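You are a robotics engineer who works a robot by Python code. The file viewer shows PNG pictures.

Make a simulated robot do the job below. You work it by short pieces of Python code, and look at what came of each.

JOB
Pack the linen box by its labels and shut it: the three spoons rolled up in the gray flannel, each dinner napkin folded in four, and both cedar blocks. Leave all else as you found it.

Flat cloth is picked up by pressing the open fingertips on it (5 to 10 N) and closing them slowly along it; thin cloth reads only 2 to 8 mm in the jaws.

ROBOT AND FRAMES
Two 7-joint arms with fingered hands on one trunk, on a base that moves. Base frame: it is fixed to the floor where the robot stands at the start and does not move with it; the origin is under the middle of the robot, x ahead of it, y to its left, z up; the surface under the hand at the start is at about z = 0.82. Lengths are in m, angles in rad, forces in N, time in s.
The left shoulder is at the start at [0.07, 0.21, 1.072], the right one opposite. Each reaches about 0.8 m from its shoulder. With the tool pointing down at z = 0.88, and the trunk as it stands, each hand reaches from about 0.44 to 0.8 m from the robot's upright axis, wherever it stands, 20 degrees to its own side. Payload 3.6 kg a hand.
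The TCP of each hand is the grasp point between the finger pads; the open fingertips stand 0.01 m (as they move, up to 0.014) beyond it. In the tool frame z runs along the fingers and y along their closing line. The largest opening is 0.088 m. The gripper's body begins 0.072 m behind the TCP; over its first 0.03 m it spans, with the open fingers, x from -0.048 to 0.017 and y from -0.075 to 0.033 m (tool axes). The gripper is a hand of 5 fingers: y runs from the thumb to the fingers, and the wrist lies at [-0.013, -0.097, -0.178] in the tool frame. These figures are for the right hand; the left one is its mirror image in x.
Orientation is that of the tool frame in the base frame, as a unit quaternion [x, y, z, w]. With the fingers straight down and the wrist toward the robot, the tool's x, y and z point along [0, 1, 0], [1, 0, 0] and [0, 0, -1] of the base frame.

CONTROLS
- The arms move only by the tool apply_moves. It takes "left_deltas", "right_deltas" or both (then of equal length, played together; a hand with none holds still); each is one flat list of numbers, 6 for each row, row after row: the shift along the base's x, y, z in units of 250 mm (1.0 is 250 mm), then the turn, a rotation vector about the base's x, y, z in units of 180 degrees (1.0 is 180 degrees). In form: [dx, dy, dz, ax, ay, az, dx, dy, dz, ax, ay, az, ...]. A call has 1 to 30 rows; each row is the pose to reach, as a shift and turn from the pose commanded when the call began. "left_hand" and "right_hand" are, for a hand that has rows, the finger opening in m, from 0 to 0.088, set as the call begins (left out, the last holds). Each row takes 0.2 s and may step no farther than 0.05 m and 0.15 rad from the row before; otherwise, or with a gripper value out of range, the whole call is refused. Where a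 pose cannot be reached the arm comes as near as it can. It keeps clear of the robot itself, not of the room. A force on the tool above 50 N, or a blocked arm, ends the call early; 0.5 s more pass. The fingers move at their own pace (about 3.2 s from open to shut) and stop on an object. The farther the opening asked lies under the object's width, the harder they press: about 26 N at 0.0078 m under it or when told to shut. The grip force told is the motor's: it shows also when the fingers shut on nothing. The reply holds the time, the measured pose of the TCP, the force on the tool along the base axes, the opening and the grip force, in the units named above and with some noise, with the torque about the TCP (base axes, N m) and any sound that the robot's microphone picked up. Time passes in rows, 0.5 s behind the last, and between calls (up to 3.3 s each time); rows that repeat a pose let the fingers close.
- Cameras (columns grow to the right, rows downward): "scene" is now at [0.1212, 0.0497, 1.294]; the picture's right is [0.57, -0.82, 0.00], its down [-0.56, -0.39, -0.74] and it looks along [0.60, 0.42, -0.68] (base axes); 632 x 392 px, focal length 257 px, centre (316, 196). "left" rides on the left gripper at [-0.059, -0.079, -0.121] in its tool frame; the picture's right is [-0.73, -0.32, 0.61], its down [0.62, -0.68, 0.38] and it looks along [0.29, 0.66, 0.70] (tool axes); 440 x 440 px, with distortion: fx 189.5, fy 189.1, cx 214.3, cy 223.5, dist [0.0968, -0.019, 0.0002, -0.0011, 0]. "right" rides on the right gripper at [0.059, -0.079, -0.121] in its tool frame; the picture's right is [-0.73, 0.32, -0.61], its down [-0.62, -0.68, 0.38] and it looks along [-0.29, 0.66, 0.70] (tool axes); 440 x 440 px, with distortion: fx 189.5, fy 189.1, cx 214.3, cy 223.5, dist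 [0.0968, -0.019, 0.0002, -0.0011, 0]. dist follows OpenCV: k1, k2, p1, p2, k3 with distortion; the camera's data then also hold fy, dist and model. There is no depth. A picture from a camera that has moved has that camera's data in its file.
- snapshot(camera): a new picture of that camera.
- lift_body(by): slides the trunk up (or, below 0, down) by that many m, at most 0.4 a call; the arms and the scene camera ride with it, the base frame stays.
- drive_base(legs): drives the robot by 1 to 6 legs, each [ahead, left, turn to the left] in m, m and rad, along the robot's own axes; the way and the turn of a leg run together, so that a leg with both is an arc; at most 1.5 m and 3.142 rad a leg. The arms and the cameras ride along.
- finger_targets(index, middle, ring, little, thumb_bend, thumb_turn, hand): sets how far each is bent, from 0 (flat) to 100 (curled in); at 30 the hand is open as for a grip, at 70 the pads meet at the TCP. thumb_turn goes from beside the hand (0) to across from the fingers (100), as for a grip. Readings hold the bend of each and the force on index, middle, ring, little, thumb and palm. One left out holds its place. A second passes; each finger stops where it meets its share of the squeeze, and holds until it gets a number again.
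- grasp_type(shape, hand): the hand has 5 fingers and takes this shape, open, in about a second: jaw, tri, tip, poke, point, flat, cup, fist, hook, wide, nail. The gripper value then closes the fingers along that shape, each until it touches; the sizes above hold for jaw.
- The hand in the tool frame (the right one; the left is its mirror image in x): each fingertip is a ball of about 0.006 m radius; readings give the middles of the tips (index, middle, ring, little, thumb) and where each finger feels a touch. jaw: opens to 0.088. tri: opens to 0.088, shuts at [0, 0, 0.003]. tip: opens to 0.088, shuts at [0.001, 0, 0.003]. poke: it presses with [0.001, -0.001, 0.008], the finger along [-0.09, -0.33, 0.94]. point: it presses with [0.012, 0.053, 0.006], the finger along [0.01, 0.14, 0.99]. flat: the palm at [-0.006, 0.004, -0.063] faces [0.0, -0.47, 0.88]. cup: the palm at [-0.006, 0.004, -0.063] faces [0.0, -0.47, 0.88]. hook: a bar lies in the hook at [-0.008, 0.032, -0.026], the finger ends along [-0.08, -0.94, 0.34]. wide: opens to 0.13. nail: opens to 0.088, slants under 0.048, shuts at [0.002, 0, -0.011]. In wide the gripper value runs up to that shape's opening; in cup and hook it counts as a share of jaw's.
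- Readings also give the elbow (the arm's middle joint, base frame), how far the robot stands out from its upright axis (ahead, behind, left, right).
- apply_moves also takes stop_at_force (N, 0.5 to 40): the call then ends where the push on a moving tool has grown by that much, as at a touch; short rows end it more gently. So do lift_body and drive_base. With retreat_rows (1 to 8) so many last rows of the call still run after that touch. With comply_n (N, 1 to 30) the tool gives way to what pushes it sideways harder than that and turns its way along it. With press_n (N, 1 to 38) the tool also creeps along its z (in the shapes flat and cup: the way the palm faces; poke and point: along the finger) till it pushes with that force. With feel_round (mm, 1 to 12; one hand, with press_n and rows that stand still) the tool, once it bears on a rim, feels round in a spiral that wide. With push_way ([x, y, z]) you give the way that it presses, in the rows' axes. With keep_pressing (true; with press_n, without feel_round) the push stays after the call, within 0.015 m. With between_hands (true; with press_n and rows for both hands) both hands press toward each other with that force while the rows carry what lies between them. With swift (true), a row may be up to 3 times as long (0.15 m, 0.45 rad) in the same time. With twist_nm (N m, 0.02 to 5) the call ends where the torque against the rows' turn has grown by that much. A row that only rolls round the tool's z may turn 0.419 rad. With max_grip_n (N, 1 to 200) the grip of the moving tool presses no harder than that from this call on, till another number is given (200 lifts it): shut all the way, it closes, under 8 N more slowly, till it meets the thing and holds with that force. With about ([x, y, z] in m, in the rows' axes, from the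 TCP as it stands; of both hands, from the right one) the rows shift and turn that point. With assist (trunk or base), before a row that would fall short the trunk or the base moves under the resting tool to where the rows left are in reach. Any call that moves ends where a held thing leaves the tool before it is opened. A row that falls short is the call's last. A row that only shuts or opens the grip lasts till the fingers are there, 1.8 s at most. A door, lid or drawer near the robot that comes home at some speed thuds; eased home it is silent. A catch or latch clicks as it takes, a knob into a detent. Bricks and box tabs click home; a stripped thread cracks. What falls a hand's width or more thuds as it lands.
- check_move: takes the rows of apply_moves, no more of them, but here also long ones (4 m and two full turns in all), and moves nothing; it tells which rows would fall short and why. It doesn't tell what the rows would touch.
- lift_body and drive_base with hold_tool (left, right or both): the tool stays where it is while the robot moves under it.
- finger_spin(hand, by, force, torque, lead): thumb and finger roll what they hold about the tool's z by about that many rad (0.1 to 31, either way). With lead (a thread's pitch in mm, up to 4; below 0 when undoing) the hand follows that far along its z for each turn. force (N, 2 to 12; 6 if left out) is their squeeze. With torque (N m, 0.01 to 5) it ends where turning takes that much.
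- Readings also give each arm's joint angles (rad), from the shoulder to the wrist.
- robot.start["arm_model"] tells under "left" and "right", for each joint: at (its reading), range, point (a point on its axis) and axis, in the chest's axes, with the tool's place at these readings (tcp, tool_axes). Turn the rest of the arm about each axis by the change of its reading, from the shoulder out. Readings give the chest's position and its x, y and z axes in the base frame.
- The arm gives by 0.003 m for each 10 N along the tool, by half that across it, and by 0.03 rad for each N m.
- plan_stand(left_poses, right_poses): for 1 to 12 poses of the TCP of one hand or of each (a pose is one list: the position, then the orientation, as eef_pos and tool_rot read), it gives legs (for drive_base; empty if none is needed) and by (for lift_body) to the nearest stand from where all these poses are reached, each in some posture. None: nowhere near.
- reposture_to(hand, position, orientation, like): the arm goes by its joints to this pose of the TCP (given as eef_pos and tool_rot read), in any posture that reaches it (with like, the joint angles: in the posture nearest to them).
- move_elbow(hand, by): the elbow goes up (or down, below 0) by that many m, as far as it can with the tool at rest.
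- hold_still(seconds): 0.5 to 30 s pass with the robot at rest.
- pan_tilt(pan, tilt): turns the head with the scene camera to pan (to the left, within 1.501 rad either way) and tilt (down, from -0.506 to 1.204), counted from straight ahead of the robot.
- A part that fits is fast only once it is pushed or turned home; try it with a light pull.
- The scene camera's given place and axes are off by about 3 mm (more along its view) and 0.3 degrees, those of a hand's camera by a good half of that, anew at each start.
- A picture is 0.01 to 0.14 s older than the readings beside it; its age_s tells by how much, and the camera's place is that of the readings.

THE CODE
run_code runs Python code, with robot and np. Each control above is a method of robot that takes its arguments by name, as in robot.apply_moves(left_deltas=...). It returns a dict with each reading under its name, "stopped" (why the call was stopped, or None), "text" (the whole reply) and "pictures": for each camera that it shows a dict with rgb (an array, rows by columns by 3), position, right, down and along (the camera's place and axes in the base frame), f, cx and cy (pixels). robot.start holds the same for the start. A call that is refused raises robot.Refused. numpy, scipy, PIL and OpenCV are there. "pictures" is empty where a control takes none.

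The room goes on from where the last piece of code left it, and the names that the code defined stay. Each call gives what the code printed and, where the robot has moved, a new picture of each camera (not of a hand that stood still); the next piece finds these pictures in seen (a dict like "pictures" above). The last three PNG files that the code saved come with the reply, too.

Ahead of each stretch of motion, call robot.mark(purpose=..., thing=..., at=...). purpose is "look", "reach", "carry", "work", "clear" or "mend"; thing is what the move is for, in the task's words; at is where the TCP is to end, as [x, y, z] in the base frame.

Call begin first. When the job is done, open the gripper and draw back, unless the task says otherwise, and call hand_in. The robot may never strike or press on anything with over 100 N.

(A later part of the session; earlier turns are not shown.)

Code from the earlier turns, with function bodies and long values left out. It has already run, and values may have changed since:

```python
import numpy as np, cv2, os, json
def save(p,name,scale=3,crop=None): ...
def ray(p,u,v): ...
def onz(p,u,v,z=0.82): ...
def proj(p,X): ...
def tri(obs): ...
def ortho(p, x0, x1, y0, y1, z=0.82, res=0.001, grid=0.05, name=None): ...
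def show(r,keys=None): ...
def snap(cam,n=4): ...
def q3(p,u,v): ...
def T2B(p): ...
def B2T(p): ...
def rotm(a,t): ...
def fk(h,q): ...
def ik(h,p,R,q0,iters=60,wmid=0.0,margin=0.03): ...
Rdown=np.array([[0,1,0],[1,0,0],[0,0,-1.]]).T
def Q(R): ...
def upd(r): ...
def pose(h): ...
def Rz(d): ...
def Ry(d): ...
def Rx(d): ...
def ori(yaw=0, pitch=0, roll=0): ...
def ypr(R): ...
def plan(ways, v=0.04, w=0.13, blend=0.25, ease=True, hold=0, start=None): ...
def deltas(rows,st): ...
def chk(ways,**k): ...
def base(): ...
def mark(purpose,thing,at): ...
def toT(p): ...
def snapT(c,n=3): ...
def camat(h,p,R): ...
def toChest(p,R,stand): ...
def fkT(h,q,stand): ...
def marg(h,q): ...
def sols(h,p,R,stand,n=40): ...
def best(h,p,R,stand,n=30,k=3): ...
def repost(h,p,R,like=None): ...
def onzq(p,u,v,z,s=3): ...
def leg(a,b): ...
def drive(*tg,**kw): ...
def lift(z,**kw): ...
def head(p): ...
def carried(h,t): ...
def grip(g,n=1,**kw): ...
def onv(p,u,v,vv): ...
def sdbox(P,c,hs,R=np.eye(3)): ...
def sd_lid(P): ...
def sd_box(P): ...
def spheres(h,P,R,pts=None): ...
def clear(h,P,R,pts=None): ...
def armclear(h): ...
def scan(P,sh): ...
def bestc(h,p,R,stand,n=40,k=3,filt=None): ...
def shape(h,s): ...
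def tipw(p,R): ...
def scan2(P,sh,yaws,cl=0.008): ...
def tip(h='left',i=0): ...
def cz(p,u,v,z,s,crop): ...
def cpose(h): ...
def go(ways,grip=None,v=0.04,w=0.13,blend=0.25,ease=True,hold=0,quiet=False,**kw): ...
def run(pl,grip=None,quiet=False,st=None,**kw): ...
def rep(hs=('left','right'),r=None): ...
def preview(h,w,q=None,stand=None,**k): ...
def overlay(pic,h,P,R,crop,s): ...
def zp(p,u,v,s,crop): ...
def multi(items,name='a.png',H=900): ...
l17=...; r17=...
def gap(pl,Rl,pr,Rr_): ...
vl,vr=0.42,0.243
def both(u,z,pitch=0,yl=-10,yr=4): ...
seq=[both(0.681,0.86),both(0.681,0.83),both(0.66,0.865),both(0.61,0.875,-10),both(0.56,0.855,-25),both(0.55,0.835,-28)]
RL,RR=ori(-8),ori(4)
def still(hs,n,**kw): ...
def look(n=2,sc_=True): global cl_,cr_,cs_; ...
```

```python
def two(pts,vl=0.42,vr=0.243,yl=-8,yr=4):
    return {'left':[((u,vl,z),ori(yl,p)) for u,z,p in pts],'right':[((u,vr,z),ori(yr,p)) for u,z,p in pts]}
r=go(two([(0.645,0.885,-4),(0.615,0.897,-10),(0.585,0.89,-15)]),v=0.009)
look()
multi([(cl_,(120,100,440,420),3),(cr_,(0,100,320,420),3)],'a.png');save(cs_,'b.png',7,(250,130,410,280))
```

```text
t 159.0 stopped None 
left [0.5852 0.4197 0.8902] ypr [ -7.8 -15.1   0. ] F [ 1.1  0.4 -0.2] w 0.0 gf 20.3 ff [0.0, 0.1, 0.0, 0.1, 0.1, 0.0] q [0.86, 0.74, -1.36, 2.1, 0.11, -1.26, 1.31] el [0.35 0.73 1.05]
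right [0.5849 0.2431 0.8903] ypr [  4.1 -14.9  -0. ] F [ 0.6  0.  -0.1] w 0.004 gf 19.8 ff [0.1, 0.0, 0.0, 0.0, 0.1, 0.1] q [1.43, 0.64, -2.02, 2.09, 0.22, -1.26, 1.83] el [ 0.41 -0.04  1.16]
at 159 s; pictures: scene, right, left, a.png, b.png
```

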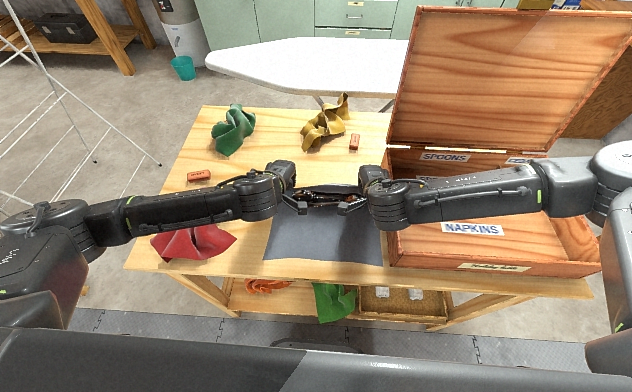

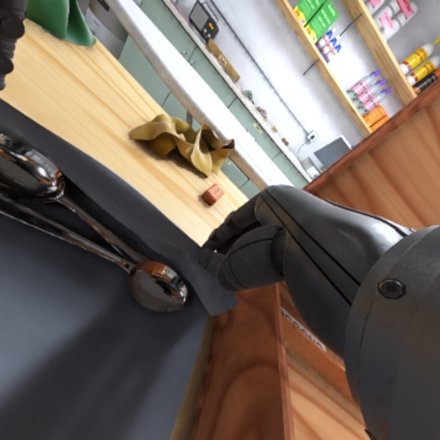

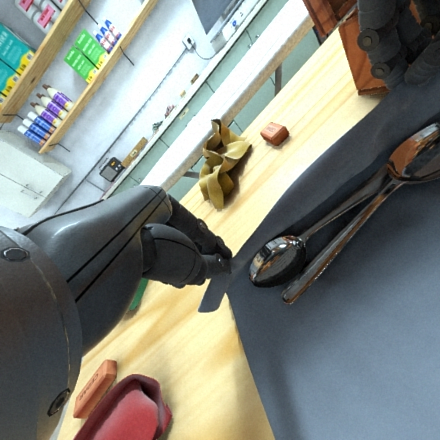

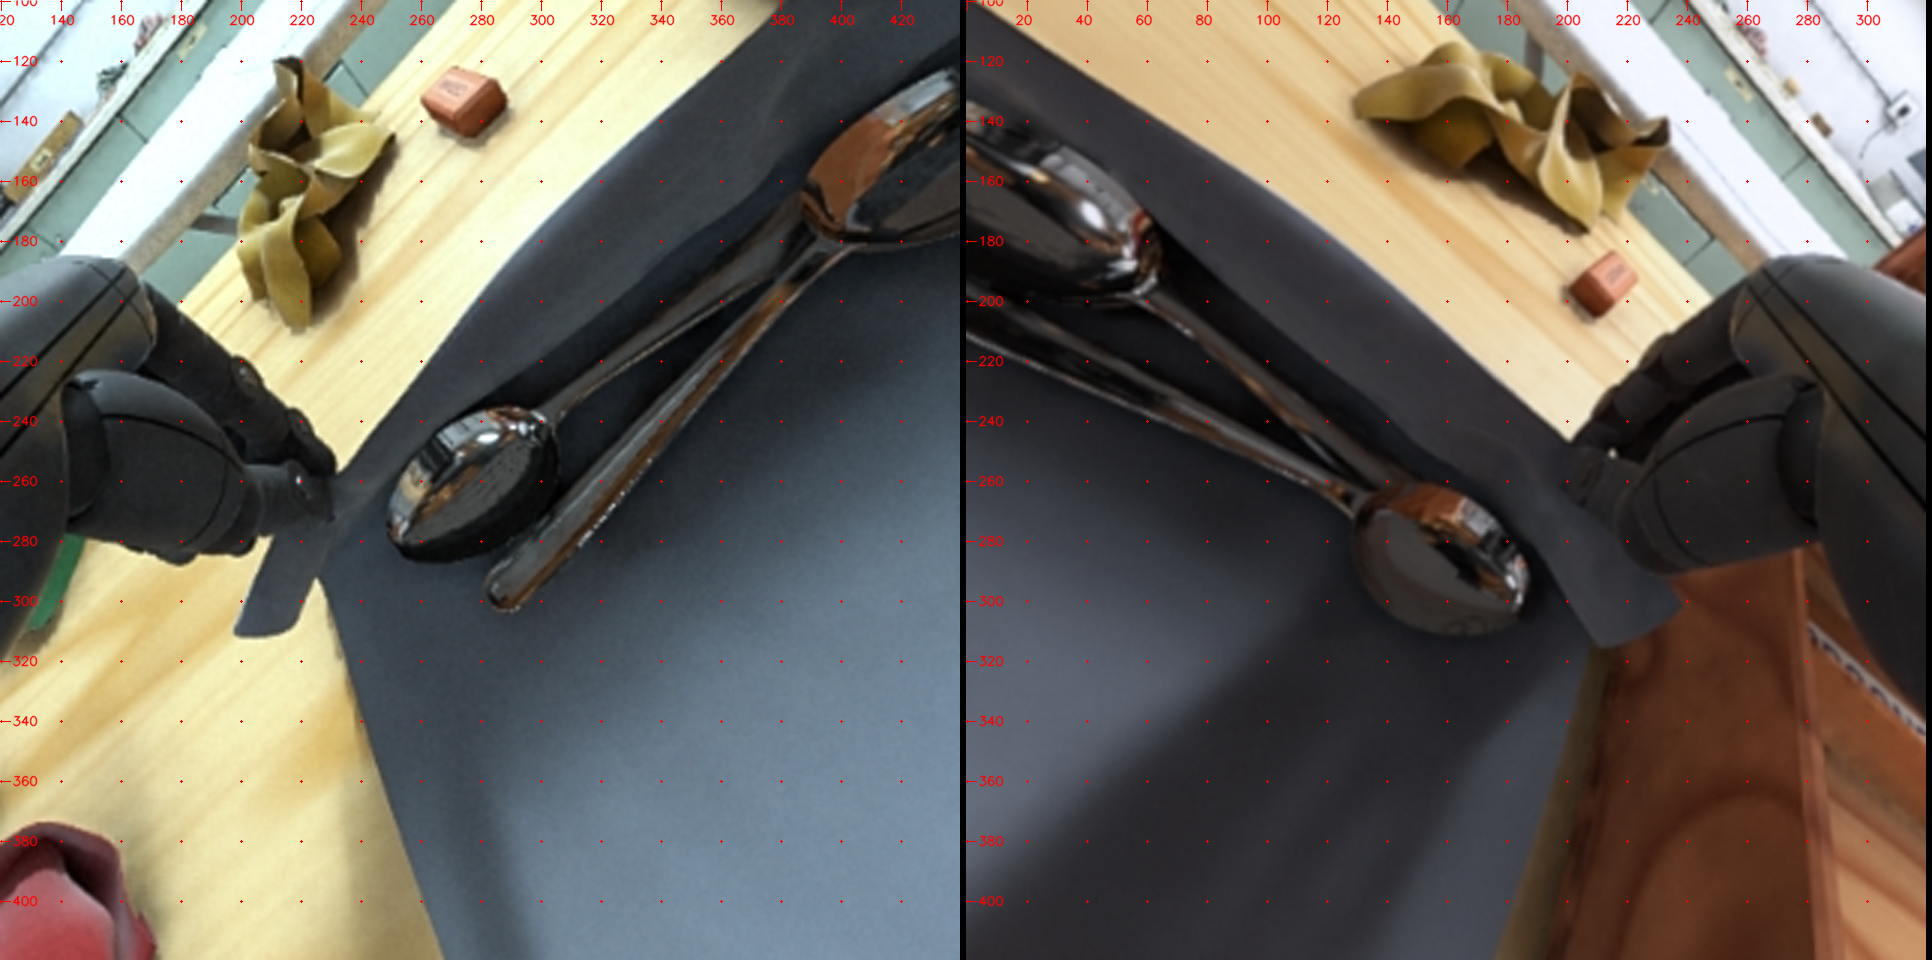

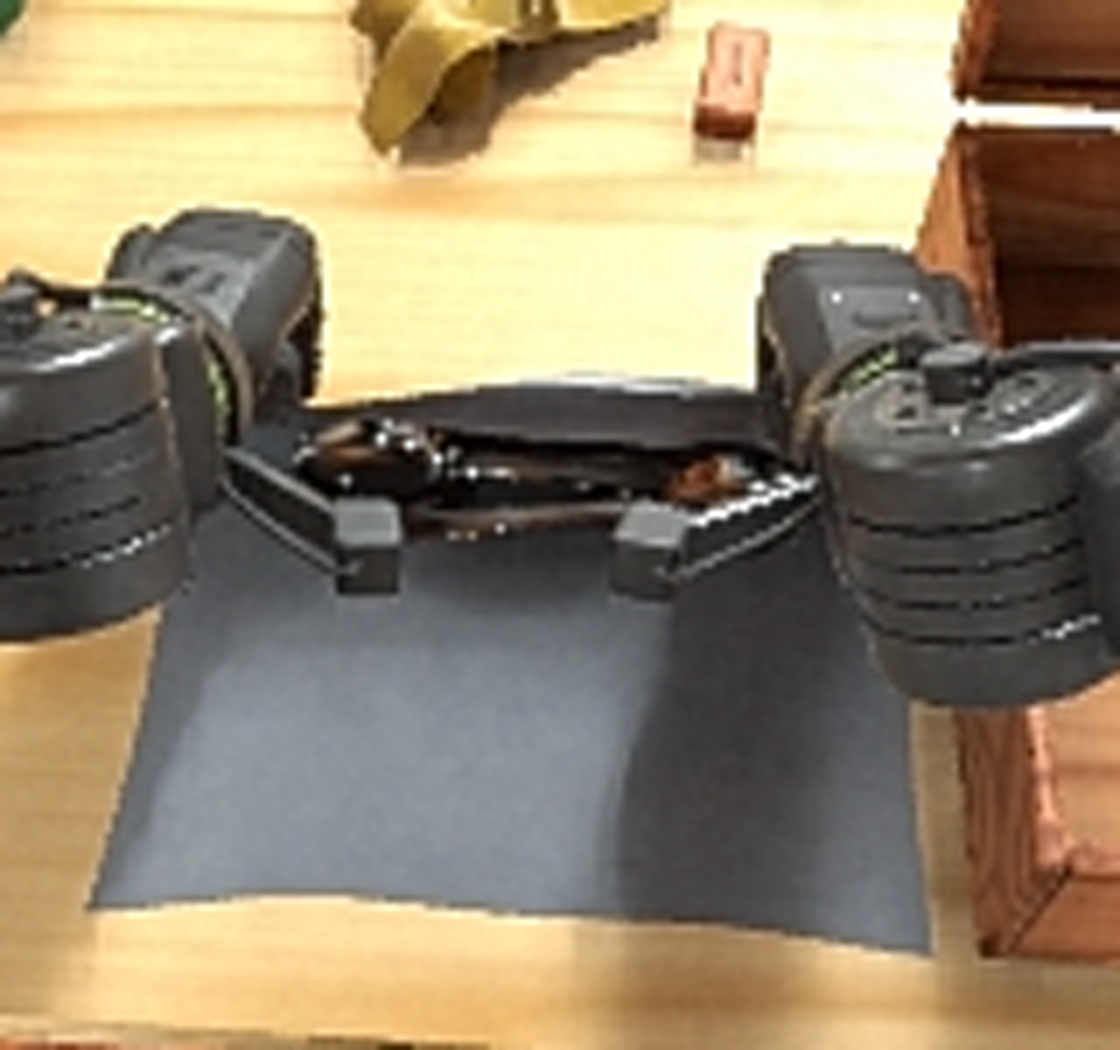

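```python
print('L bowl neck',tri([(cl_,302,239),(cr_,61,195)]),'R neck',tri([(cl_,394,183),(cr_,129,267)]),'tail3',onz(cl_,287,300,0.823))
w=two([(0.555,0.874,-22),(0.537,0.853,-27),(0.533,0.836,-28)],vr=0.247)
preview('right',w['right'],v=0.012);chk(w,v=0.012)
```

```text
L bowl neck (array([0.5939, 0.3608, 0.8367]), [0.0006156287688479518, 0.000615628768848007]) R neck (array([0.583 , 0.2833, 0.8298]), [0.00099410785820947, 0.0009941078582095043]) tail3 [0.5666 0.4077 0.823 ]
[(0.037, 11), (0.034, 11), (0.032, 11), (0.029, 11), (0.027, 11), (0.021, 6), (0.018, 6), (0.017, 6)] [ 0.79  0.71 -1.69  2.1  -0.43 -1.37  1.7 ]
every row is in reach
left fingertips at the last pose, as now bent (base frame): [[0.487, 0.471, 0.834], [0.484, 0.486, 0.833], [0.48, 0.5, 0.835], [0.478, 0.513, 0.845], [0.478, 0.478, 0.831]]
right fingertips at the last pose, as now bent (base frame): [[0.513, 0.312, 0.838], [0.506, 0.298, 0.836], [0.509, 0.283, 0.836], [0.507, 0.272, 0.846], [0.502, 0.31, 0.837]]
at 159 s; pictures: scene
```

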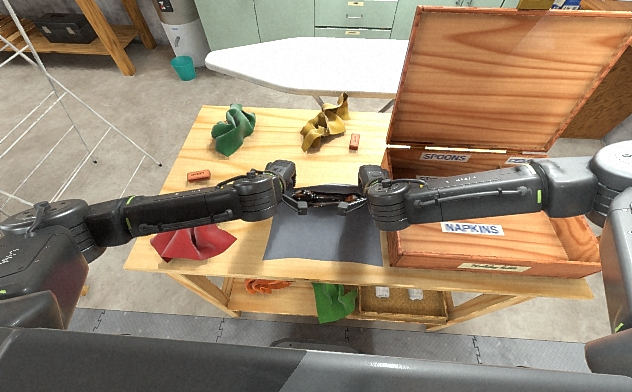

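```python
r=go(w,v=0.008)
look()
multi([(cl_,(120,60,440,380),3),(cr_,(0,60,320,380),3)],'a.png');save(cs_,'b.png',7,(250,130,410,280))
```

```text
t 161.7 stopped None 
left [0.5322 0.4198 0.8361] ypr [ -8.2 -27.7   0.2] F [ 1.   1.1 -0.1] w 0.0 gf 20.1 ff [0.0, 0.0, 0.1, 0.0, 0.1, 0.1] q [0.6, 0.77, -1.48, 2.11, -0.49, -1.22, 1.56] el [0.29 0.73 1.01]
right [0.5327 0.2473 0.8361] ypr [  4.  -28.1  -0.1] F [ 0.8 -0.4  0.9] w 0.004 gf 20.1 ff [0.1, 0.0, 0.1, 0.1, 0.0, 0.0] q [0.72, 0.71, -1.62, 2.09, -0.47, -1.35, 1.66] el [ 0.32 -0.06  1.01]
at 162 s; pictures: scene, right, left, a.png, b.png
```

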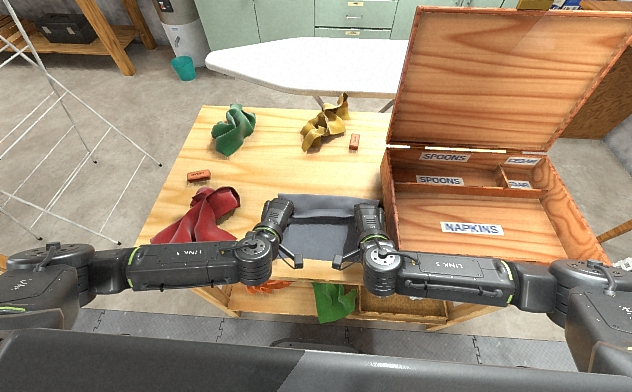

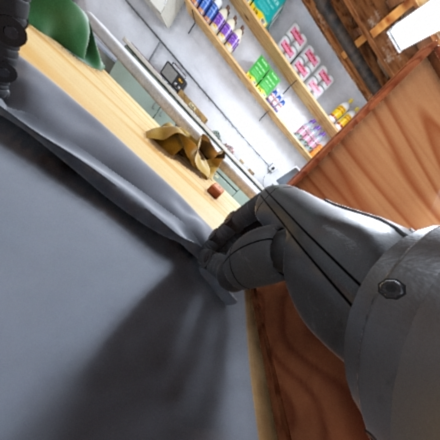

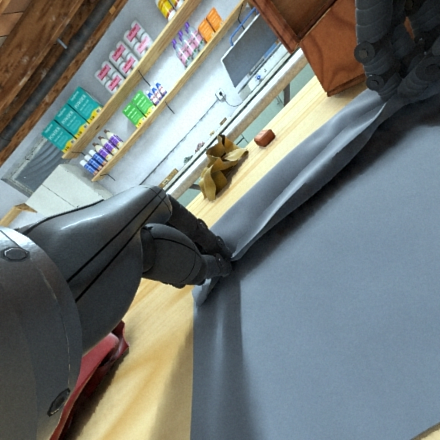

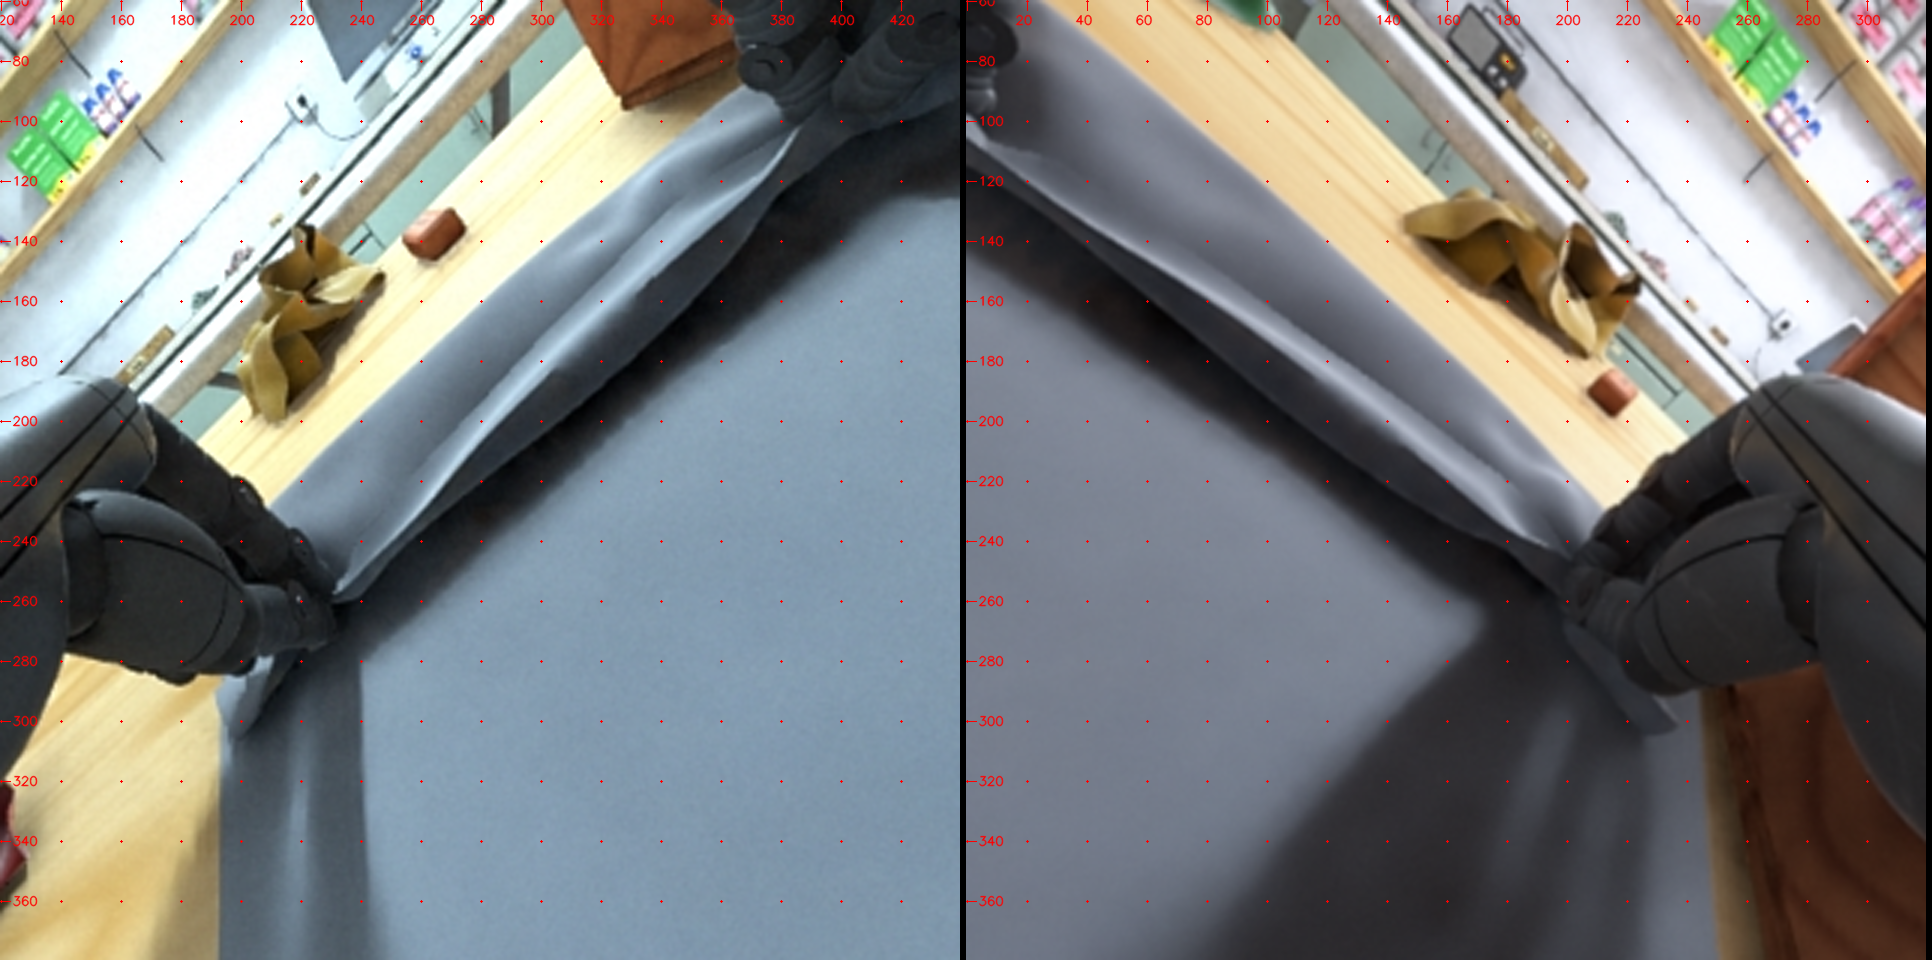

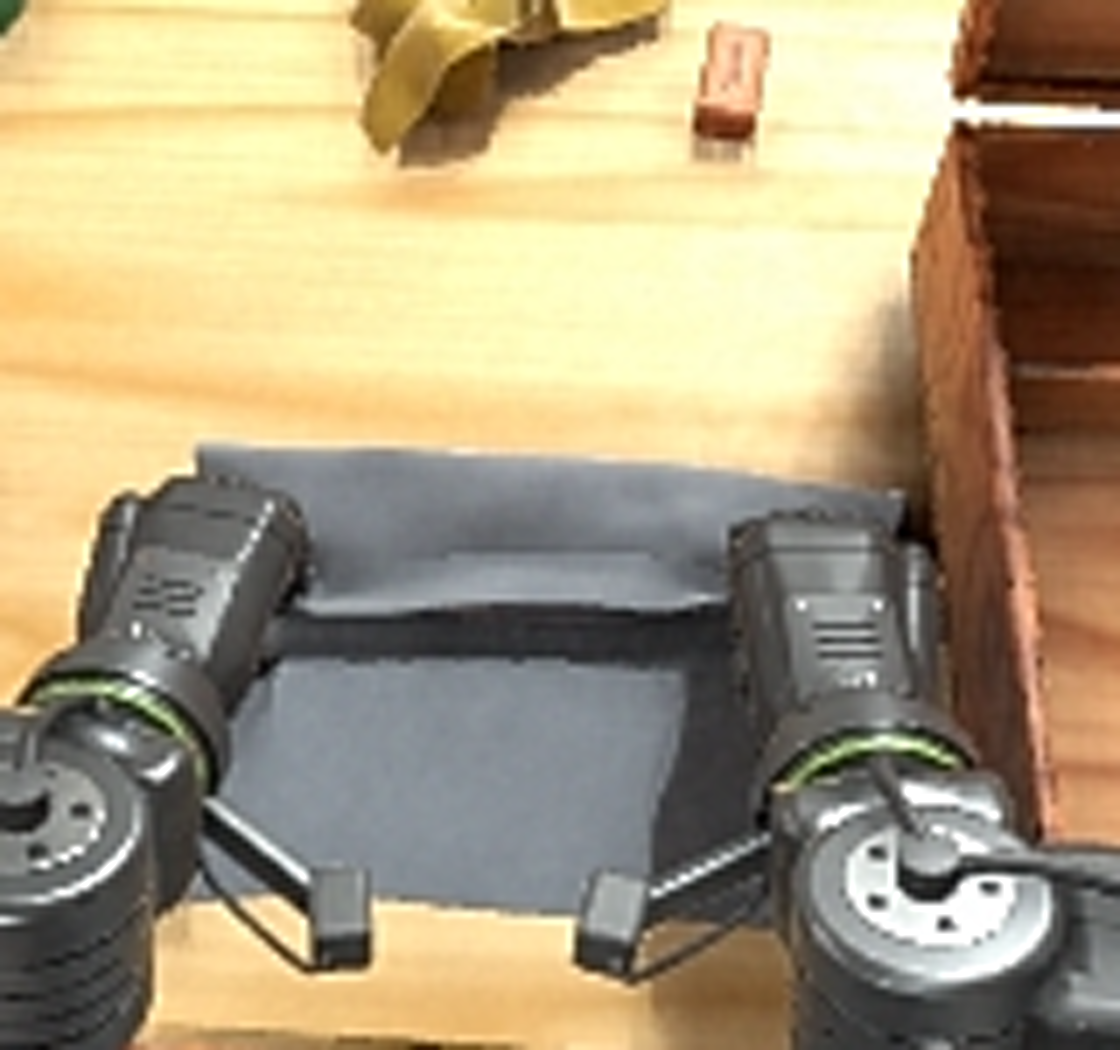

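```python
mark('clear','gray flannel',[0.53,0.25,0.89])
r=go({'right':[((0.532,0.247,0.841),ori(4,-26))]},grip={'right':0.022},hold=3)
r=go({'right':[((0.52,0.249,0.855),ori(4,-20)),((0.53,0.25,0.89),ori(4,0))]},v=0.012)
look()
multi([(cl_,(120,60,440,380),3),(cr_,(0,100,320,420),3)],'a.png');save(cs_,'b.png',7,(250,130,410,280))
```

```text
t 162.8 stopped None 
right [0.5321 0.247  0.8405] ypr [  4.  -26.   -0.2] F [ 1.3 -0.3 -0.1] w 0.0223 gf 0.0 ff [0.1, 0.0, 0.0, 0.1, 0.0, 0.1] q [0.68, 0.71, -1.55, 2.12, -0.41, -1.34, 1.59] el [ 0.31 -0.06  1.01]
t 164.6 stopped None ["right hand out of reach, approached as far as the arm can: row 5 (row 5: the arm would meet the robot's body; short by 0.008 m and 0.07 rad)"]
right [0.5265 0.2494 0.8776] ypr [ 3.8 -7.2  0.3] F [ 0.7 -0.1  0.2] w 0.0226 gf 0.1 ff [0.0, 0.1, 0.0, 0.1, 0.0, 0.0] q [-0.08, -0.11, -0.33, 2.2, -0.27, -1.4, 0.15] el [0.16 0.16 0.9 ]
at 165 s; pictures: scene, right, a.png, b.png
```

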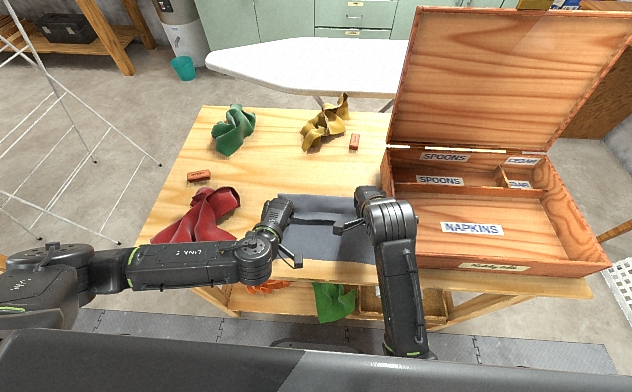

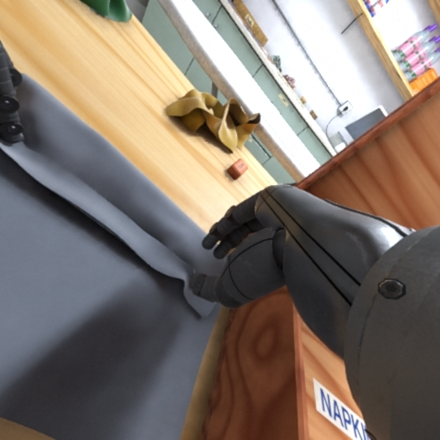

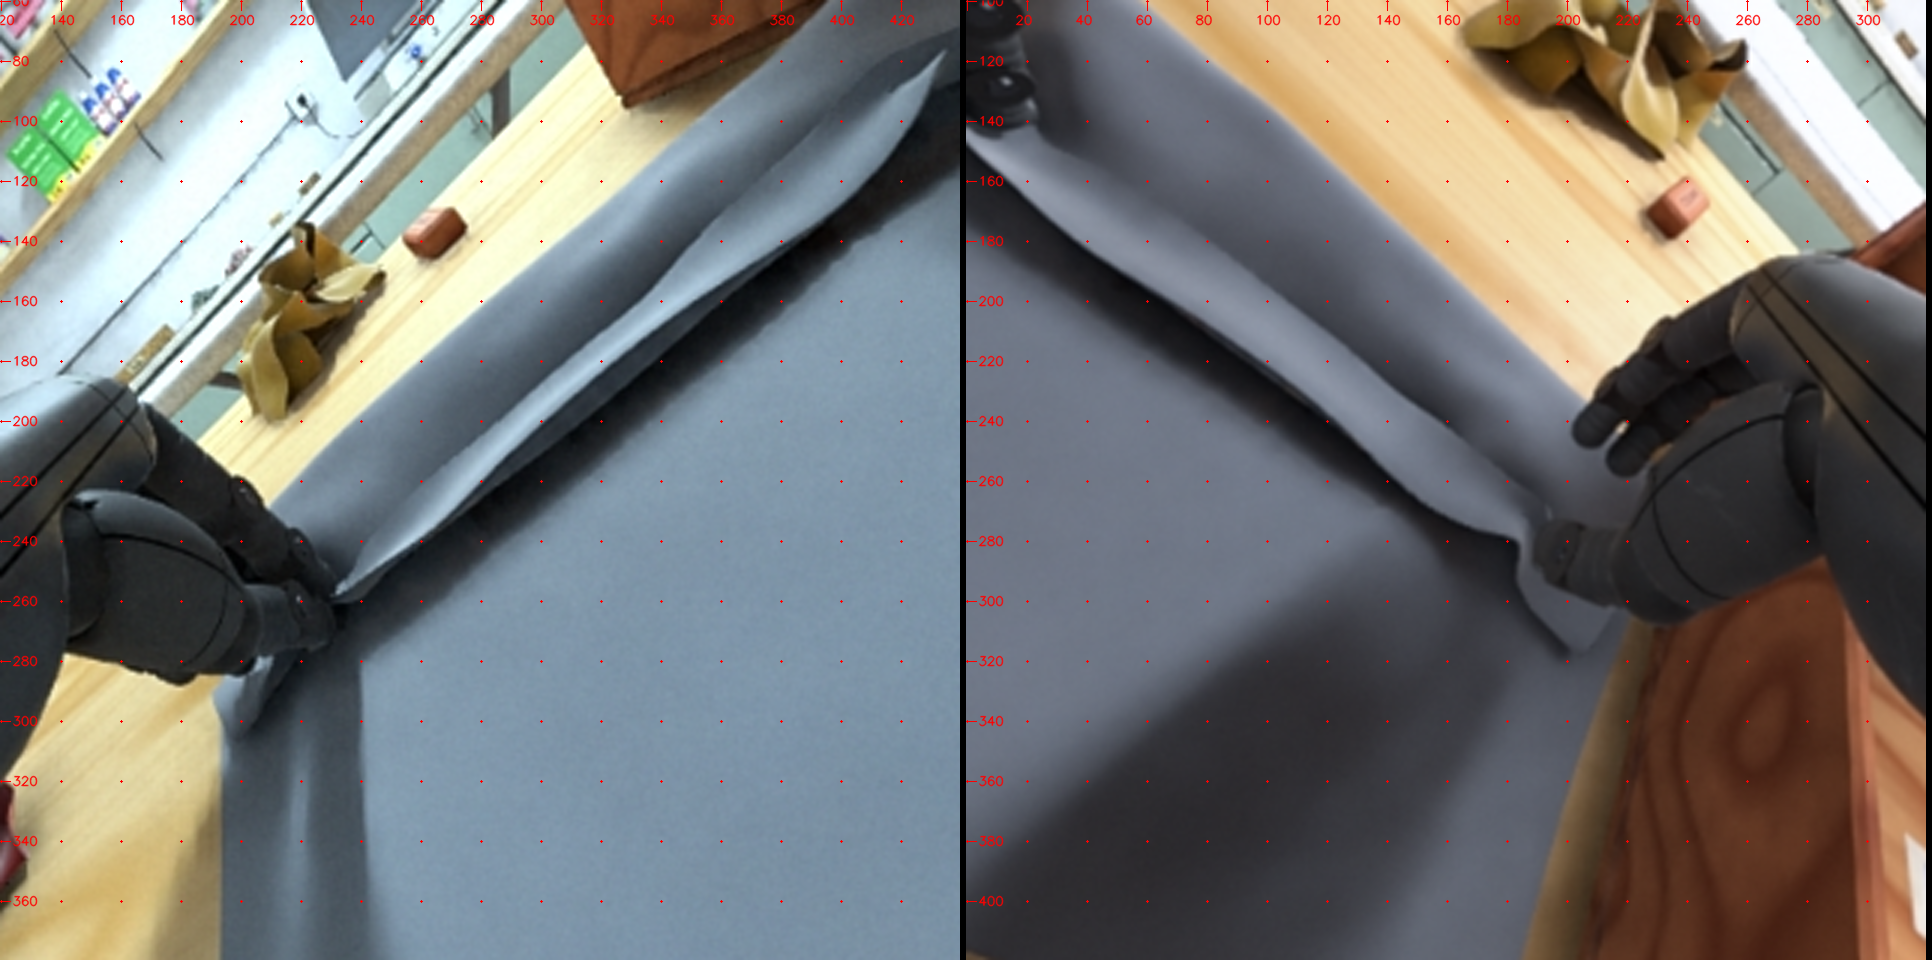

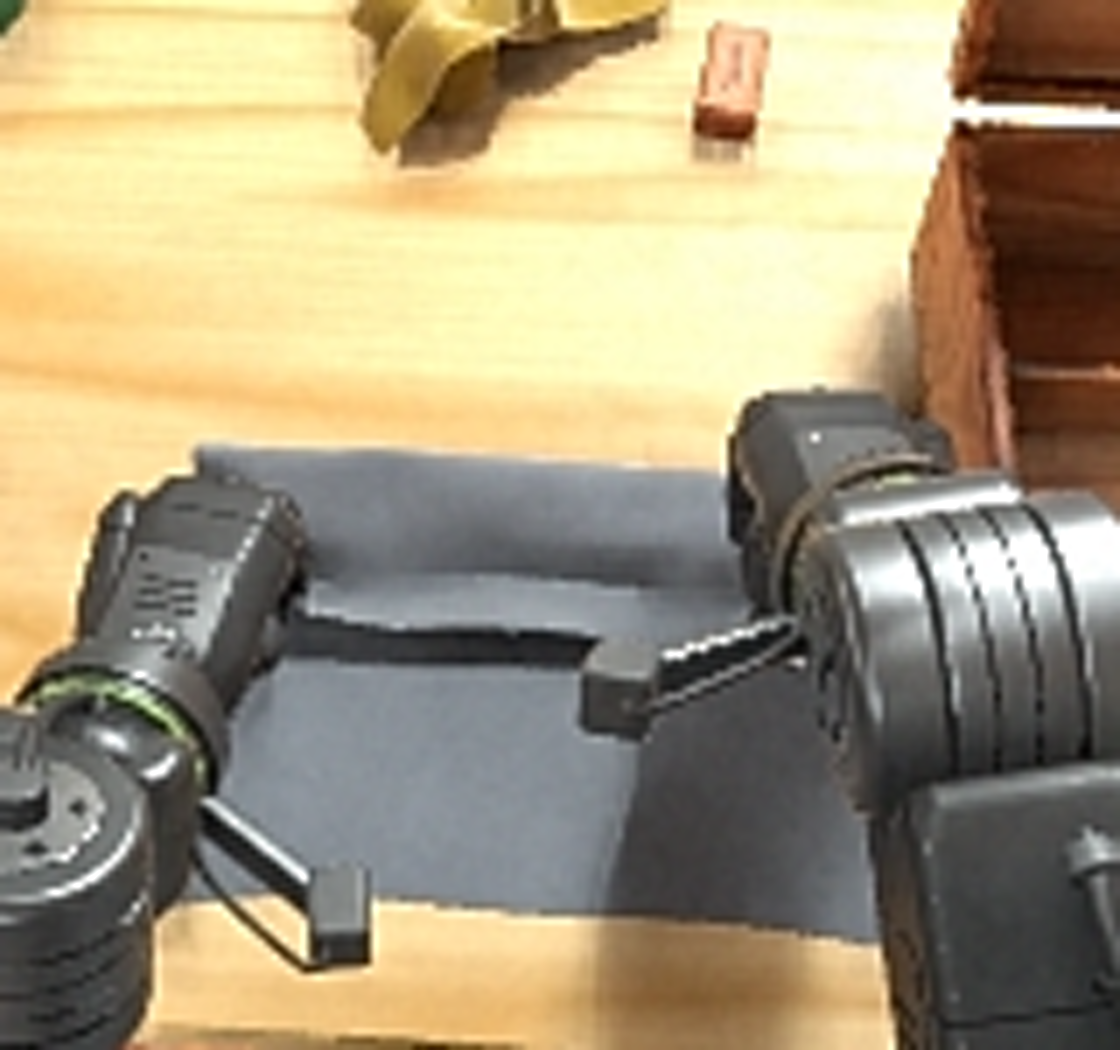

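```python
mark('clear','gray flannel',[0.53,0.42,0.92])
r=go({'left':[((0.531,0.42,0.841),ori(-8,-26))]},grip={'left':0.022},hold=3)
r=lift(1.285)
look(3)
multi([(cl_,(120,100,440,420),3),(cr_,(0,100,320,420),3)],'a.png');save(cs_,'b.png',7,(250,150,410,300))
def orv(pitch,yaw,roll=0): return Ry(pitch)@Rz(yaw)@Rx(roll)@Rdown
for st in [base(),(0.05,0.33,0,1.285)]:
  print(st)
  for u,z,pt in [(0.59,0.84,40),(0.58,0.87,0),(0.55,0.85,-42)]:
    print(' ',u,pt);bestc('left',(u,0.40,z),orv(pt,-12),st,k=3);print('   -');bestc('right',(u,0.25,z),orv(pt,12),st,k=3)
```

```text
t 166.5 stopped None 
left [0.5312 0.4197 0.8405] ypr [ -7.7 -26.1  -0.3] F [ 0.8  0.6 -1. ] w 0.0217 gf 0.0 ff [0.0, 0.1, 0.0, 0.0, 0.0, 0.0] q [0.61, 0.77, -1.47, 2.13, -0.43, -1.23, 1.54] el [0.3  0.73 1.01]
t 167.8 stopped None 
left [0.5308 0.4192 0.9153] ypr [ -7.7 -26.1  -0.3] F [ 0.8  0.5 -1. ] w 0.0217 gf 0.0 ff [0.0, 0.0, 0.0, 0.1, 0.1, 0.0] q [0.62, 0.77, -1.49, 2.13, -0.43, -1.24, 1.55] el [0.3  0.73 1.09]
right [0.5261 0.2504 0.9519] ypr [ 3.6 -7.2  0.2] F [ 0.2  0.2 -0.5] w 0.0226 gf 0.2 ff [0.0, 0.0, 0.0, 0.0, 0.1, 0.1] q [-0.08, -0.11, -0.34, 2.2, -0.28, -1.39, 0.15] el [0.16 0.16 0.97]
base [ 0.086  0.333 -0.312  1.285]
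(np.float64(0.0864924593384677), np.float64(0.3333516078821032), np.float64(-0.3120558125871096), 1.2851)
  0.59 40
    [1.27, 0.28, -1.93, 1.04, 1.69, -1.0, 0.58] m 0.41 el [0.44 0.6  1.18] clr 0.185 2
    [0.93, 0.28, -1.24, 1.04, 1.12, -1.34, 0.52] m 0.08 el [0.4  0.6  1.11] clr 0.185 2
   -
    [1.4, 0.22, -2.23, 1.04, 1.98, -0.86, 0.51] m 0.34 el [0.45 0.07 1.21] clr 0.030 8
    [0.96, 0.31, -1.3, 1.04, 1.18, -1.31, 0.51] m 0.10 el [0.4  0.05 1.12] clr 0.030 8
  0.58 0
    [1.38, 0.51, -2.11, 1.79, 0.44, -0.93, 1.69] m 0.45 el [0.43 0.67 1.21] clr 0.183 2
    [0.93, 0.61, -1.54, 1.79, 0.36, -1.09, 1.25] m 0.33 el [0.37 0.69 1.12] clr 0.183 2
    [0.52, 0.5, -1.0, 1.79, 0.24, -1.2, 0.84] m 0.21 el [0.31 0.67 1.05] clr 0.183 2
   -
    [1.26, 0.58, -1.96, 1.8, 0.42, -0.96, 1.54] m 0.46 el [ 0.41 -0.03  1.19] clr 0.036 11
    [0.46, 0.49, -0.92, 1.8, 0.23, -1.2, 0.76] m 0.21 el [ 0.29 -0.    1.04] clr 0.036 11
    [0.07, -0.19, -0.15, 1.8, -0.12, -1.25, -0.11] m 0.16 el [0.2  0.18 0.98] clr 0.036 11
  0.55 -42
    [-0.01, 0.41, -0.86, 1.74, -1.17, -0.73, 1.42] m 0.68 el [0.17 0.64 0.99] clr 0.159 2
    [-0.33, -0.14, -0.22, 1.74, 2.26, 0.1, -2.6] m 0.26 el [0.08 0.49 0.99] clr 0.160 2
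    [-0.34, -0.15, -0.21, 1.74, -0.81, -0.09, 0.47] m 0.25 el [0.08 0.49 0.99] clr 0.159 2
   -
    [-0.16, 0.28, -0.6, 1.76, -1.21, -0.5, 1.28] m 0.68 el [0.13 0.05 0.98] clr 0.011 1
    [-0.34, -0.18, -0.15, 1.76, 0.09, -0.07, -0.46] m 0.22 el [0.08 0.18 0.99] clr 0.011 1
    [-0.35, -0.22, -0.11, 1.76, 0.56, -0.09, -0.96] m 0.18 el [0.08 0.19 0.99] clr 0.011 1
(0.05, 0.33, 0, 1.285)
  0.59 40
    [1.35, 0.08, -2.27, 0.71, 2.18, -0.94, 0.3] m 0.30 el [0.41 0.54 1.2 ] clr 0.185 2
    [1.1, 0.16, -1.5, 0.71, 1.41, -1.21, 0.37] m 0.21 el [0.39 0.56 1.14] clr 0.185 2
   -
    [1.32, 0.13, -2.14, 0.73, 2.03, -0.98, 0.33] m 0.43 el [0.41 0.1  1.19] clr 0.030 8
    [1.14, 0.18, -1.61, 0.73, 1.51, -1.17, 0.37] m 0.24 el [0.4  0.09 1.15] clr 0.030 8
    [0.95, 0.14, -1.05, 0.73, 1.01, -1.36, 0.31] m 0.05 el [0.38 0.1  1.11] clr 0.030 8
  0.58 0
    [0.92, 0.55, -1.46, 1.64, 0.42, -1.03, 1.12] m 0.39 el [0.34 0.68 1.12] clr 0.183 2
    [0.2, -0.16, -0.18, 1.64, -0.1, -1.22, -0.04] m 0.19 el [0.21 0.49 0.99] clr 0.183 2
   -
    [0.92, 0.57, -1.45, 1.65, 0.43, -1.03, 1.11] m 0.39 el [ 0.34 -0.02  1.12] clr 0.036 11
    [1.54, 0.38, -2.34, 1.65, 0.51, -0.73, 1.82] m 0.23 el [0.41 0.02 1.25] clr 0.036 11
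    [0.28, 0.13, -0.45, 1.65, 0.07, -1.23, 0.27] m 0.18 el [0.23 0.09 0.99] clr 0.036 11
  0.55 -42
    [0.06, 0.36, -0.8, 1.65, -1.12, -0.65, 1.39] m 0.76 el [0.15 0.63 0.99] clr 0.159 2
    [-0.18, -0.02, -0.32, 1.65, -1.06, -0.22, 0.87] m 0.38 el [0.09 0.52 0.97] clr 0.160 2
    [0.56, 0.56, -1.52, 1.65, -0.9, -1.09, 1.74] m 0.33 el [0.26 0.68 1.05] clr 0.159 2
   -
    [0.27, 0.52, -1.12, 1.66, -1.03, -0.86, 1.57] m 0.55 el [ 0.2  -0.01  1.01] clr 0.011 1
    [-0.17, 0.04, -0.35, 1.66, -1.09, -0.26, 0.96] m 0.44 el [0.09 0.12 0.97] clr 0.011 1
    [-0.22, -0.14, -0.18, 1.66, -0.48, -0.11, 0.17] m 0.26 el [0.08 0.17 0.98] clr 0.011 1
at 168 s; pictures: scene, right, left, a.png, b.png
```

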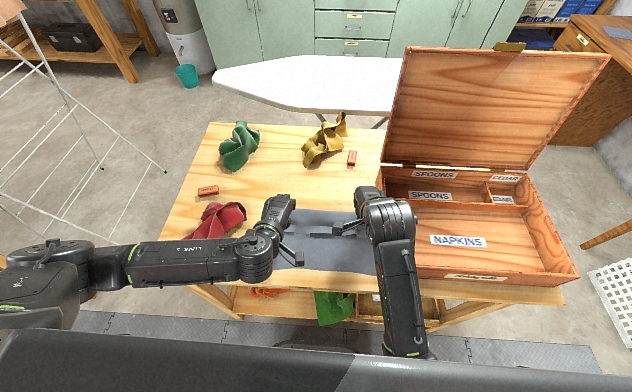

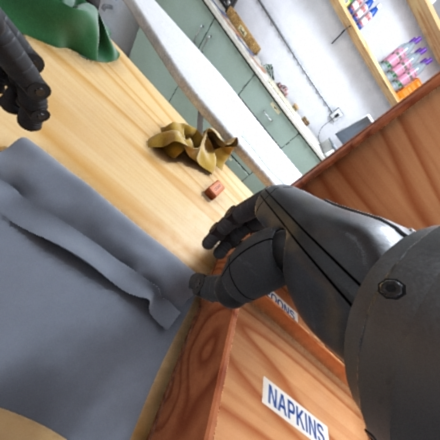

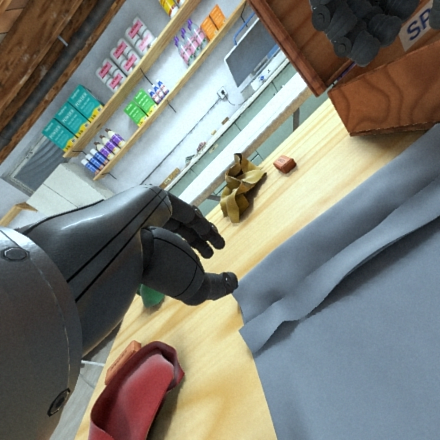

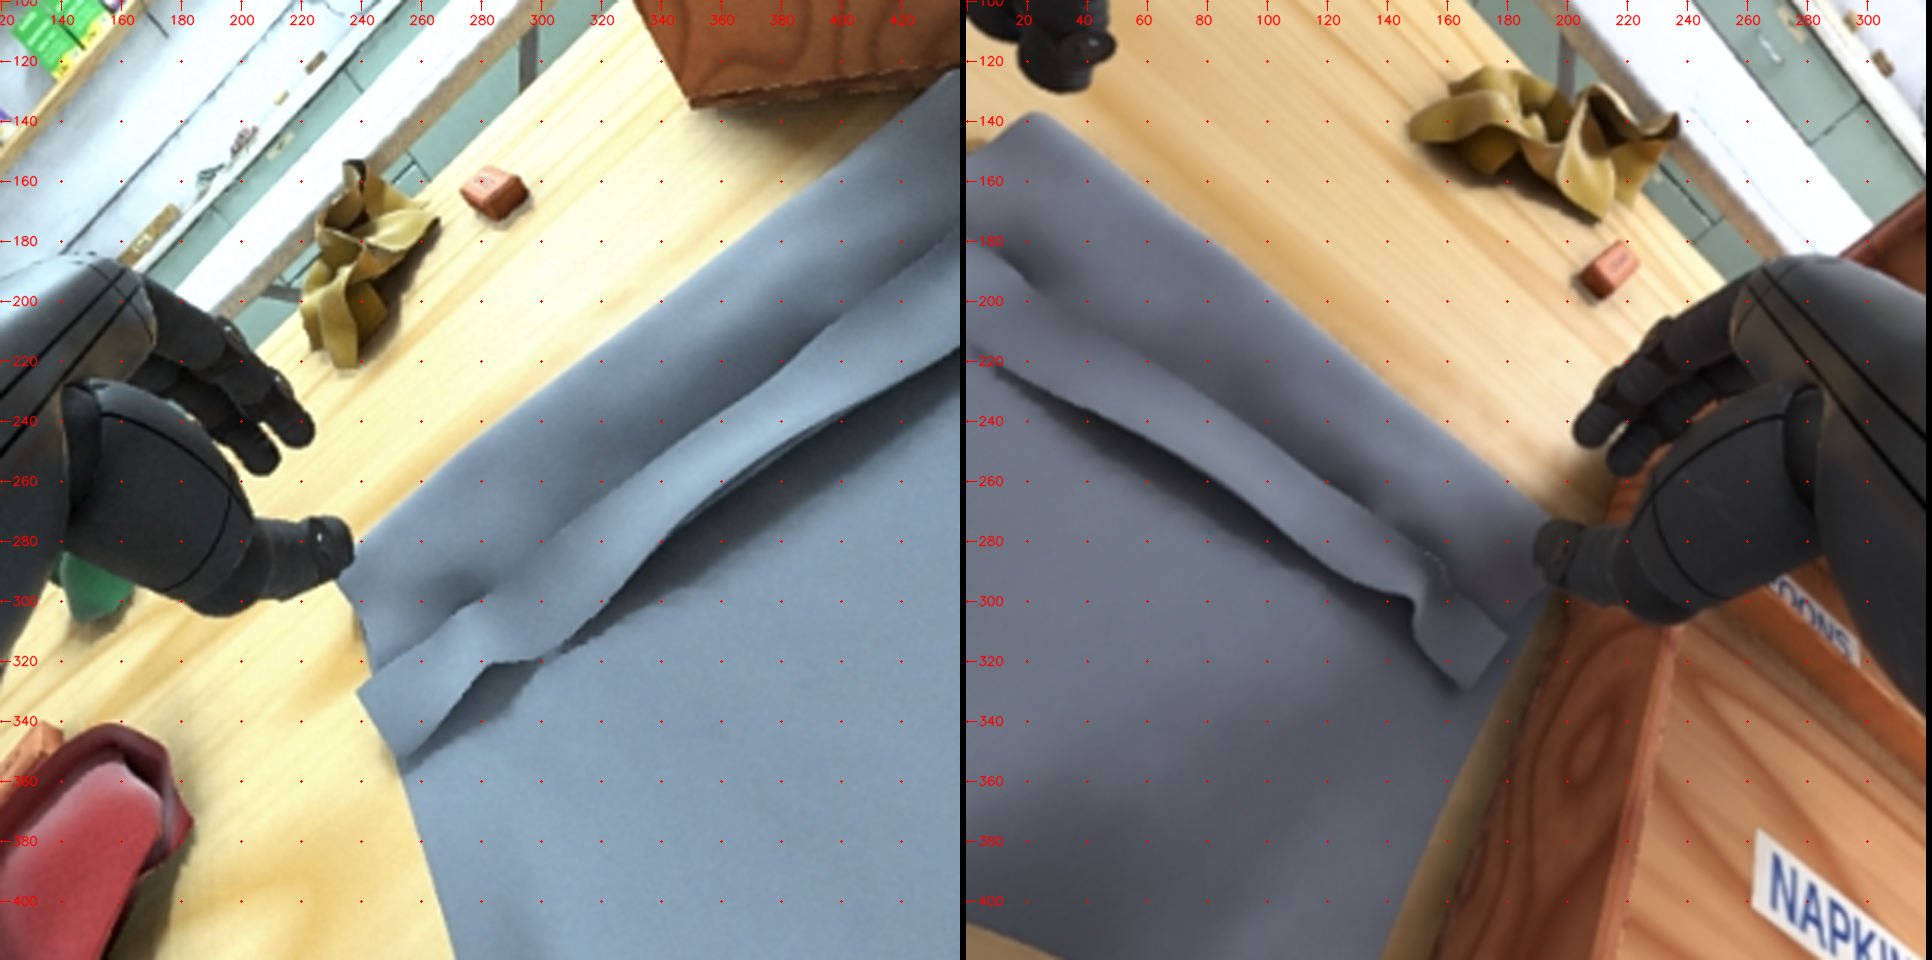

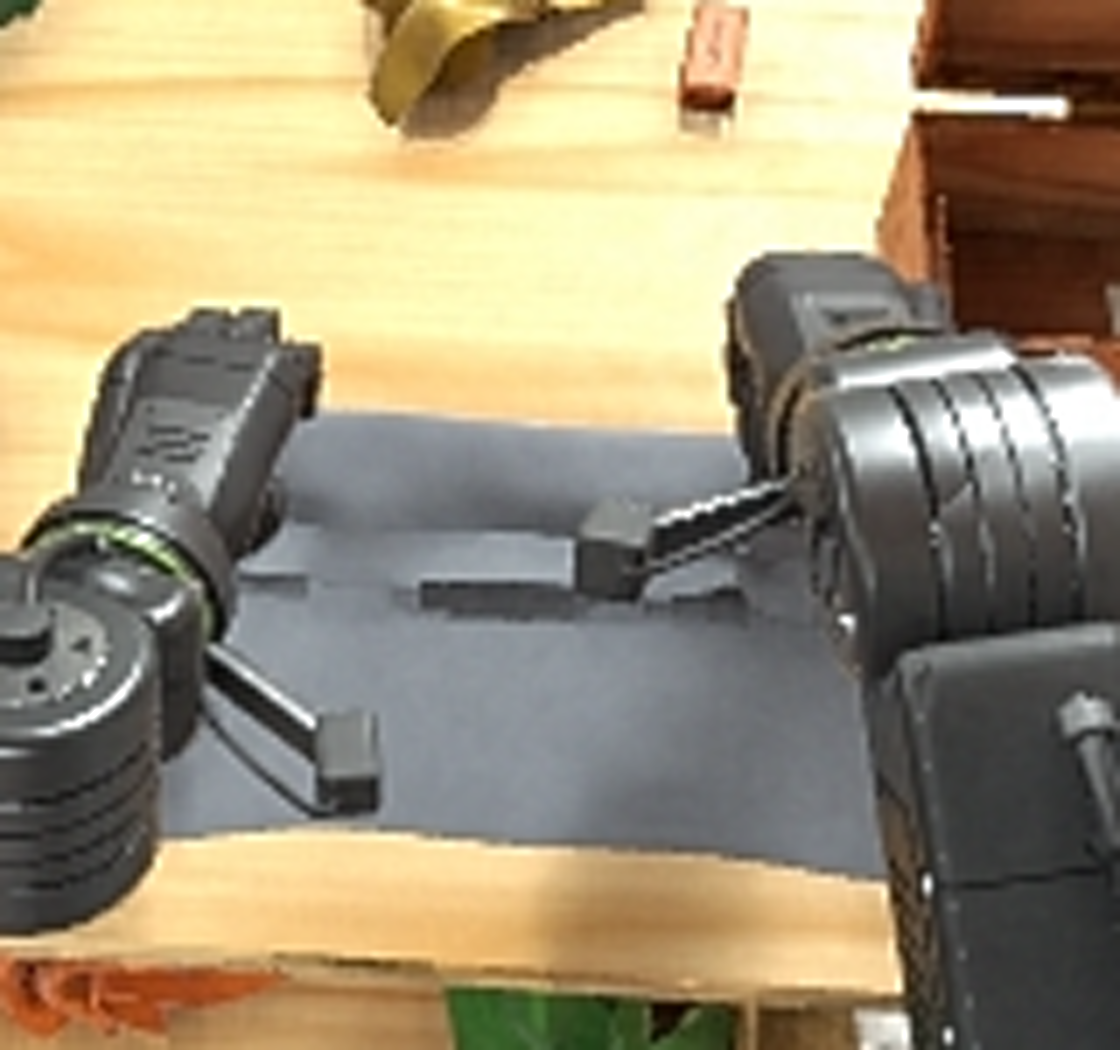

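```python
def sil(p,u,v,zs=(0.86,0.85,0.84,0.83)):
    return [tuple(onz(p,u,v,z)[:2].round(3).tolist()) for z in zs]
print('L',sil(cl_,255,267),sil(cl_,300,232),sil(cl_,400,156),sep='\n')
print('R',sil(cr_,50,155),sil(cr_,110,196),sil(cr_,170,252),sep='\n')
print('S',sil(cs_,250+340/7,150+411/7),sil(cs_,250+500/7,150+422/7),sil(cs_,250+700/7,150+433/7),sep='\n')
print('hem notch L',tri([(cl_,283,297),(cr_,14,187)]))
print('hem corner L',onz(cl_,239,330,0.83),onz(cl_,254,357,0.825),'R',onz(cr_,180,312,0.83),onz(cr_,167,329,0.825))
print('left end top',tri([(cl_,233,289),(cr_,23,137)]))
ortho(cs_,0.36,0.66,0.15,0.52,z=0.83,res=0.0005,grid=0.02,name='a.png');
```

```text
L
[(0.568, 0.412), (0.582, 0.414), (0.595, 0.417), (0.608, 0.42)]
[(0.566, 0.354), (0.579, 0.352), (0.591, 0.35), (0.604, 0.348)]
[(0.562, 0.253), (0.574, 0.244), (0.587, 0.234), (0.6, 0.224)]
R
[(0.581, 0.421), (0.588, 0.427), (0.596, 0.433), (0.603, 0.439)]
[(0.587, 0.357), (0.595, 0.36), (0.603, 0.362), (0.611, 0.365)]
[(0.578, 0.26), (0.585, 0.258), (0.592, 0.256), (0.6, 0.254)]
S
[(0.581, 0.408), (0.587, 0.409), (0.593, 0.41), (0.599, 0.412)]
[(0.579, 0.343), (0.585, 0.343), (0.591, 0.344), (0.597, 0.344)]
[(0.579, 0.263), (0.585, 0.262), (0.591, 0.261), (0.597, 0.259)]
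hem notch L (array([0.5388, 0.4106, 0.8407]), [0.003770577308620354, 0.0037705773086202893])
hem corner L [0.547  0.4685 0.83  ] [0.5193 0.4636 0.825 ] R [0.5387 0.1994 0.83  ] [0.5164 0.2036 0.825 ]
left end top (array([0.5924, 0.4577, 0.8392]), [0.0015149195067126681, 0.0015149195067125933])
at 168 s; pictures: a.png
```

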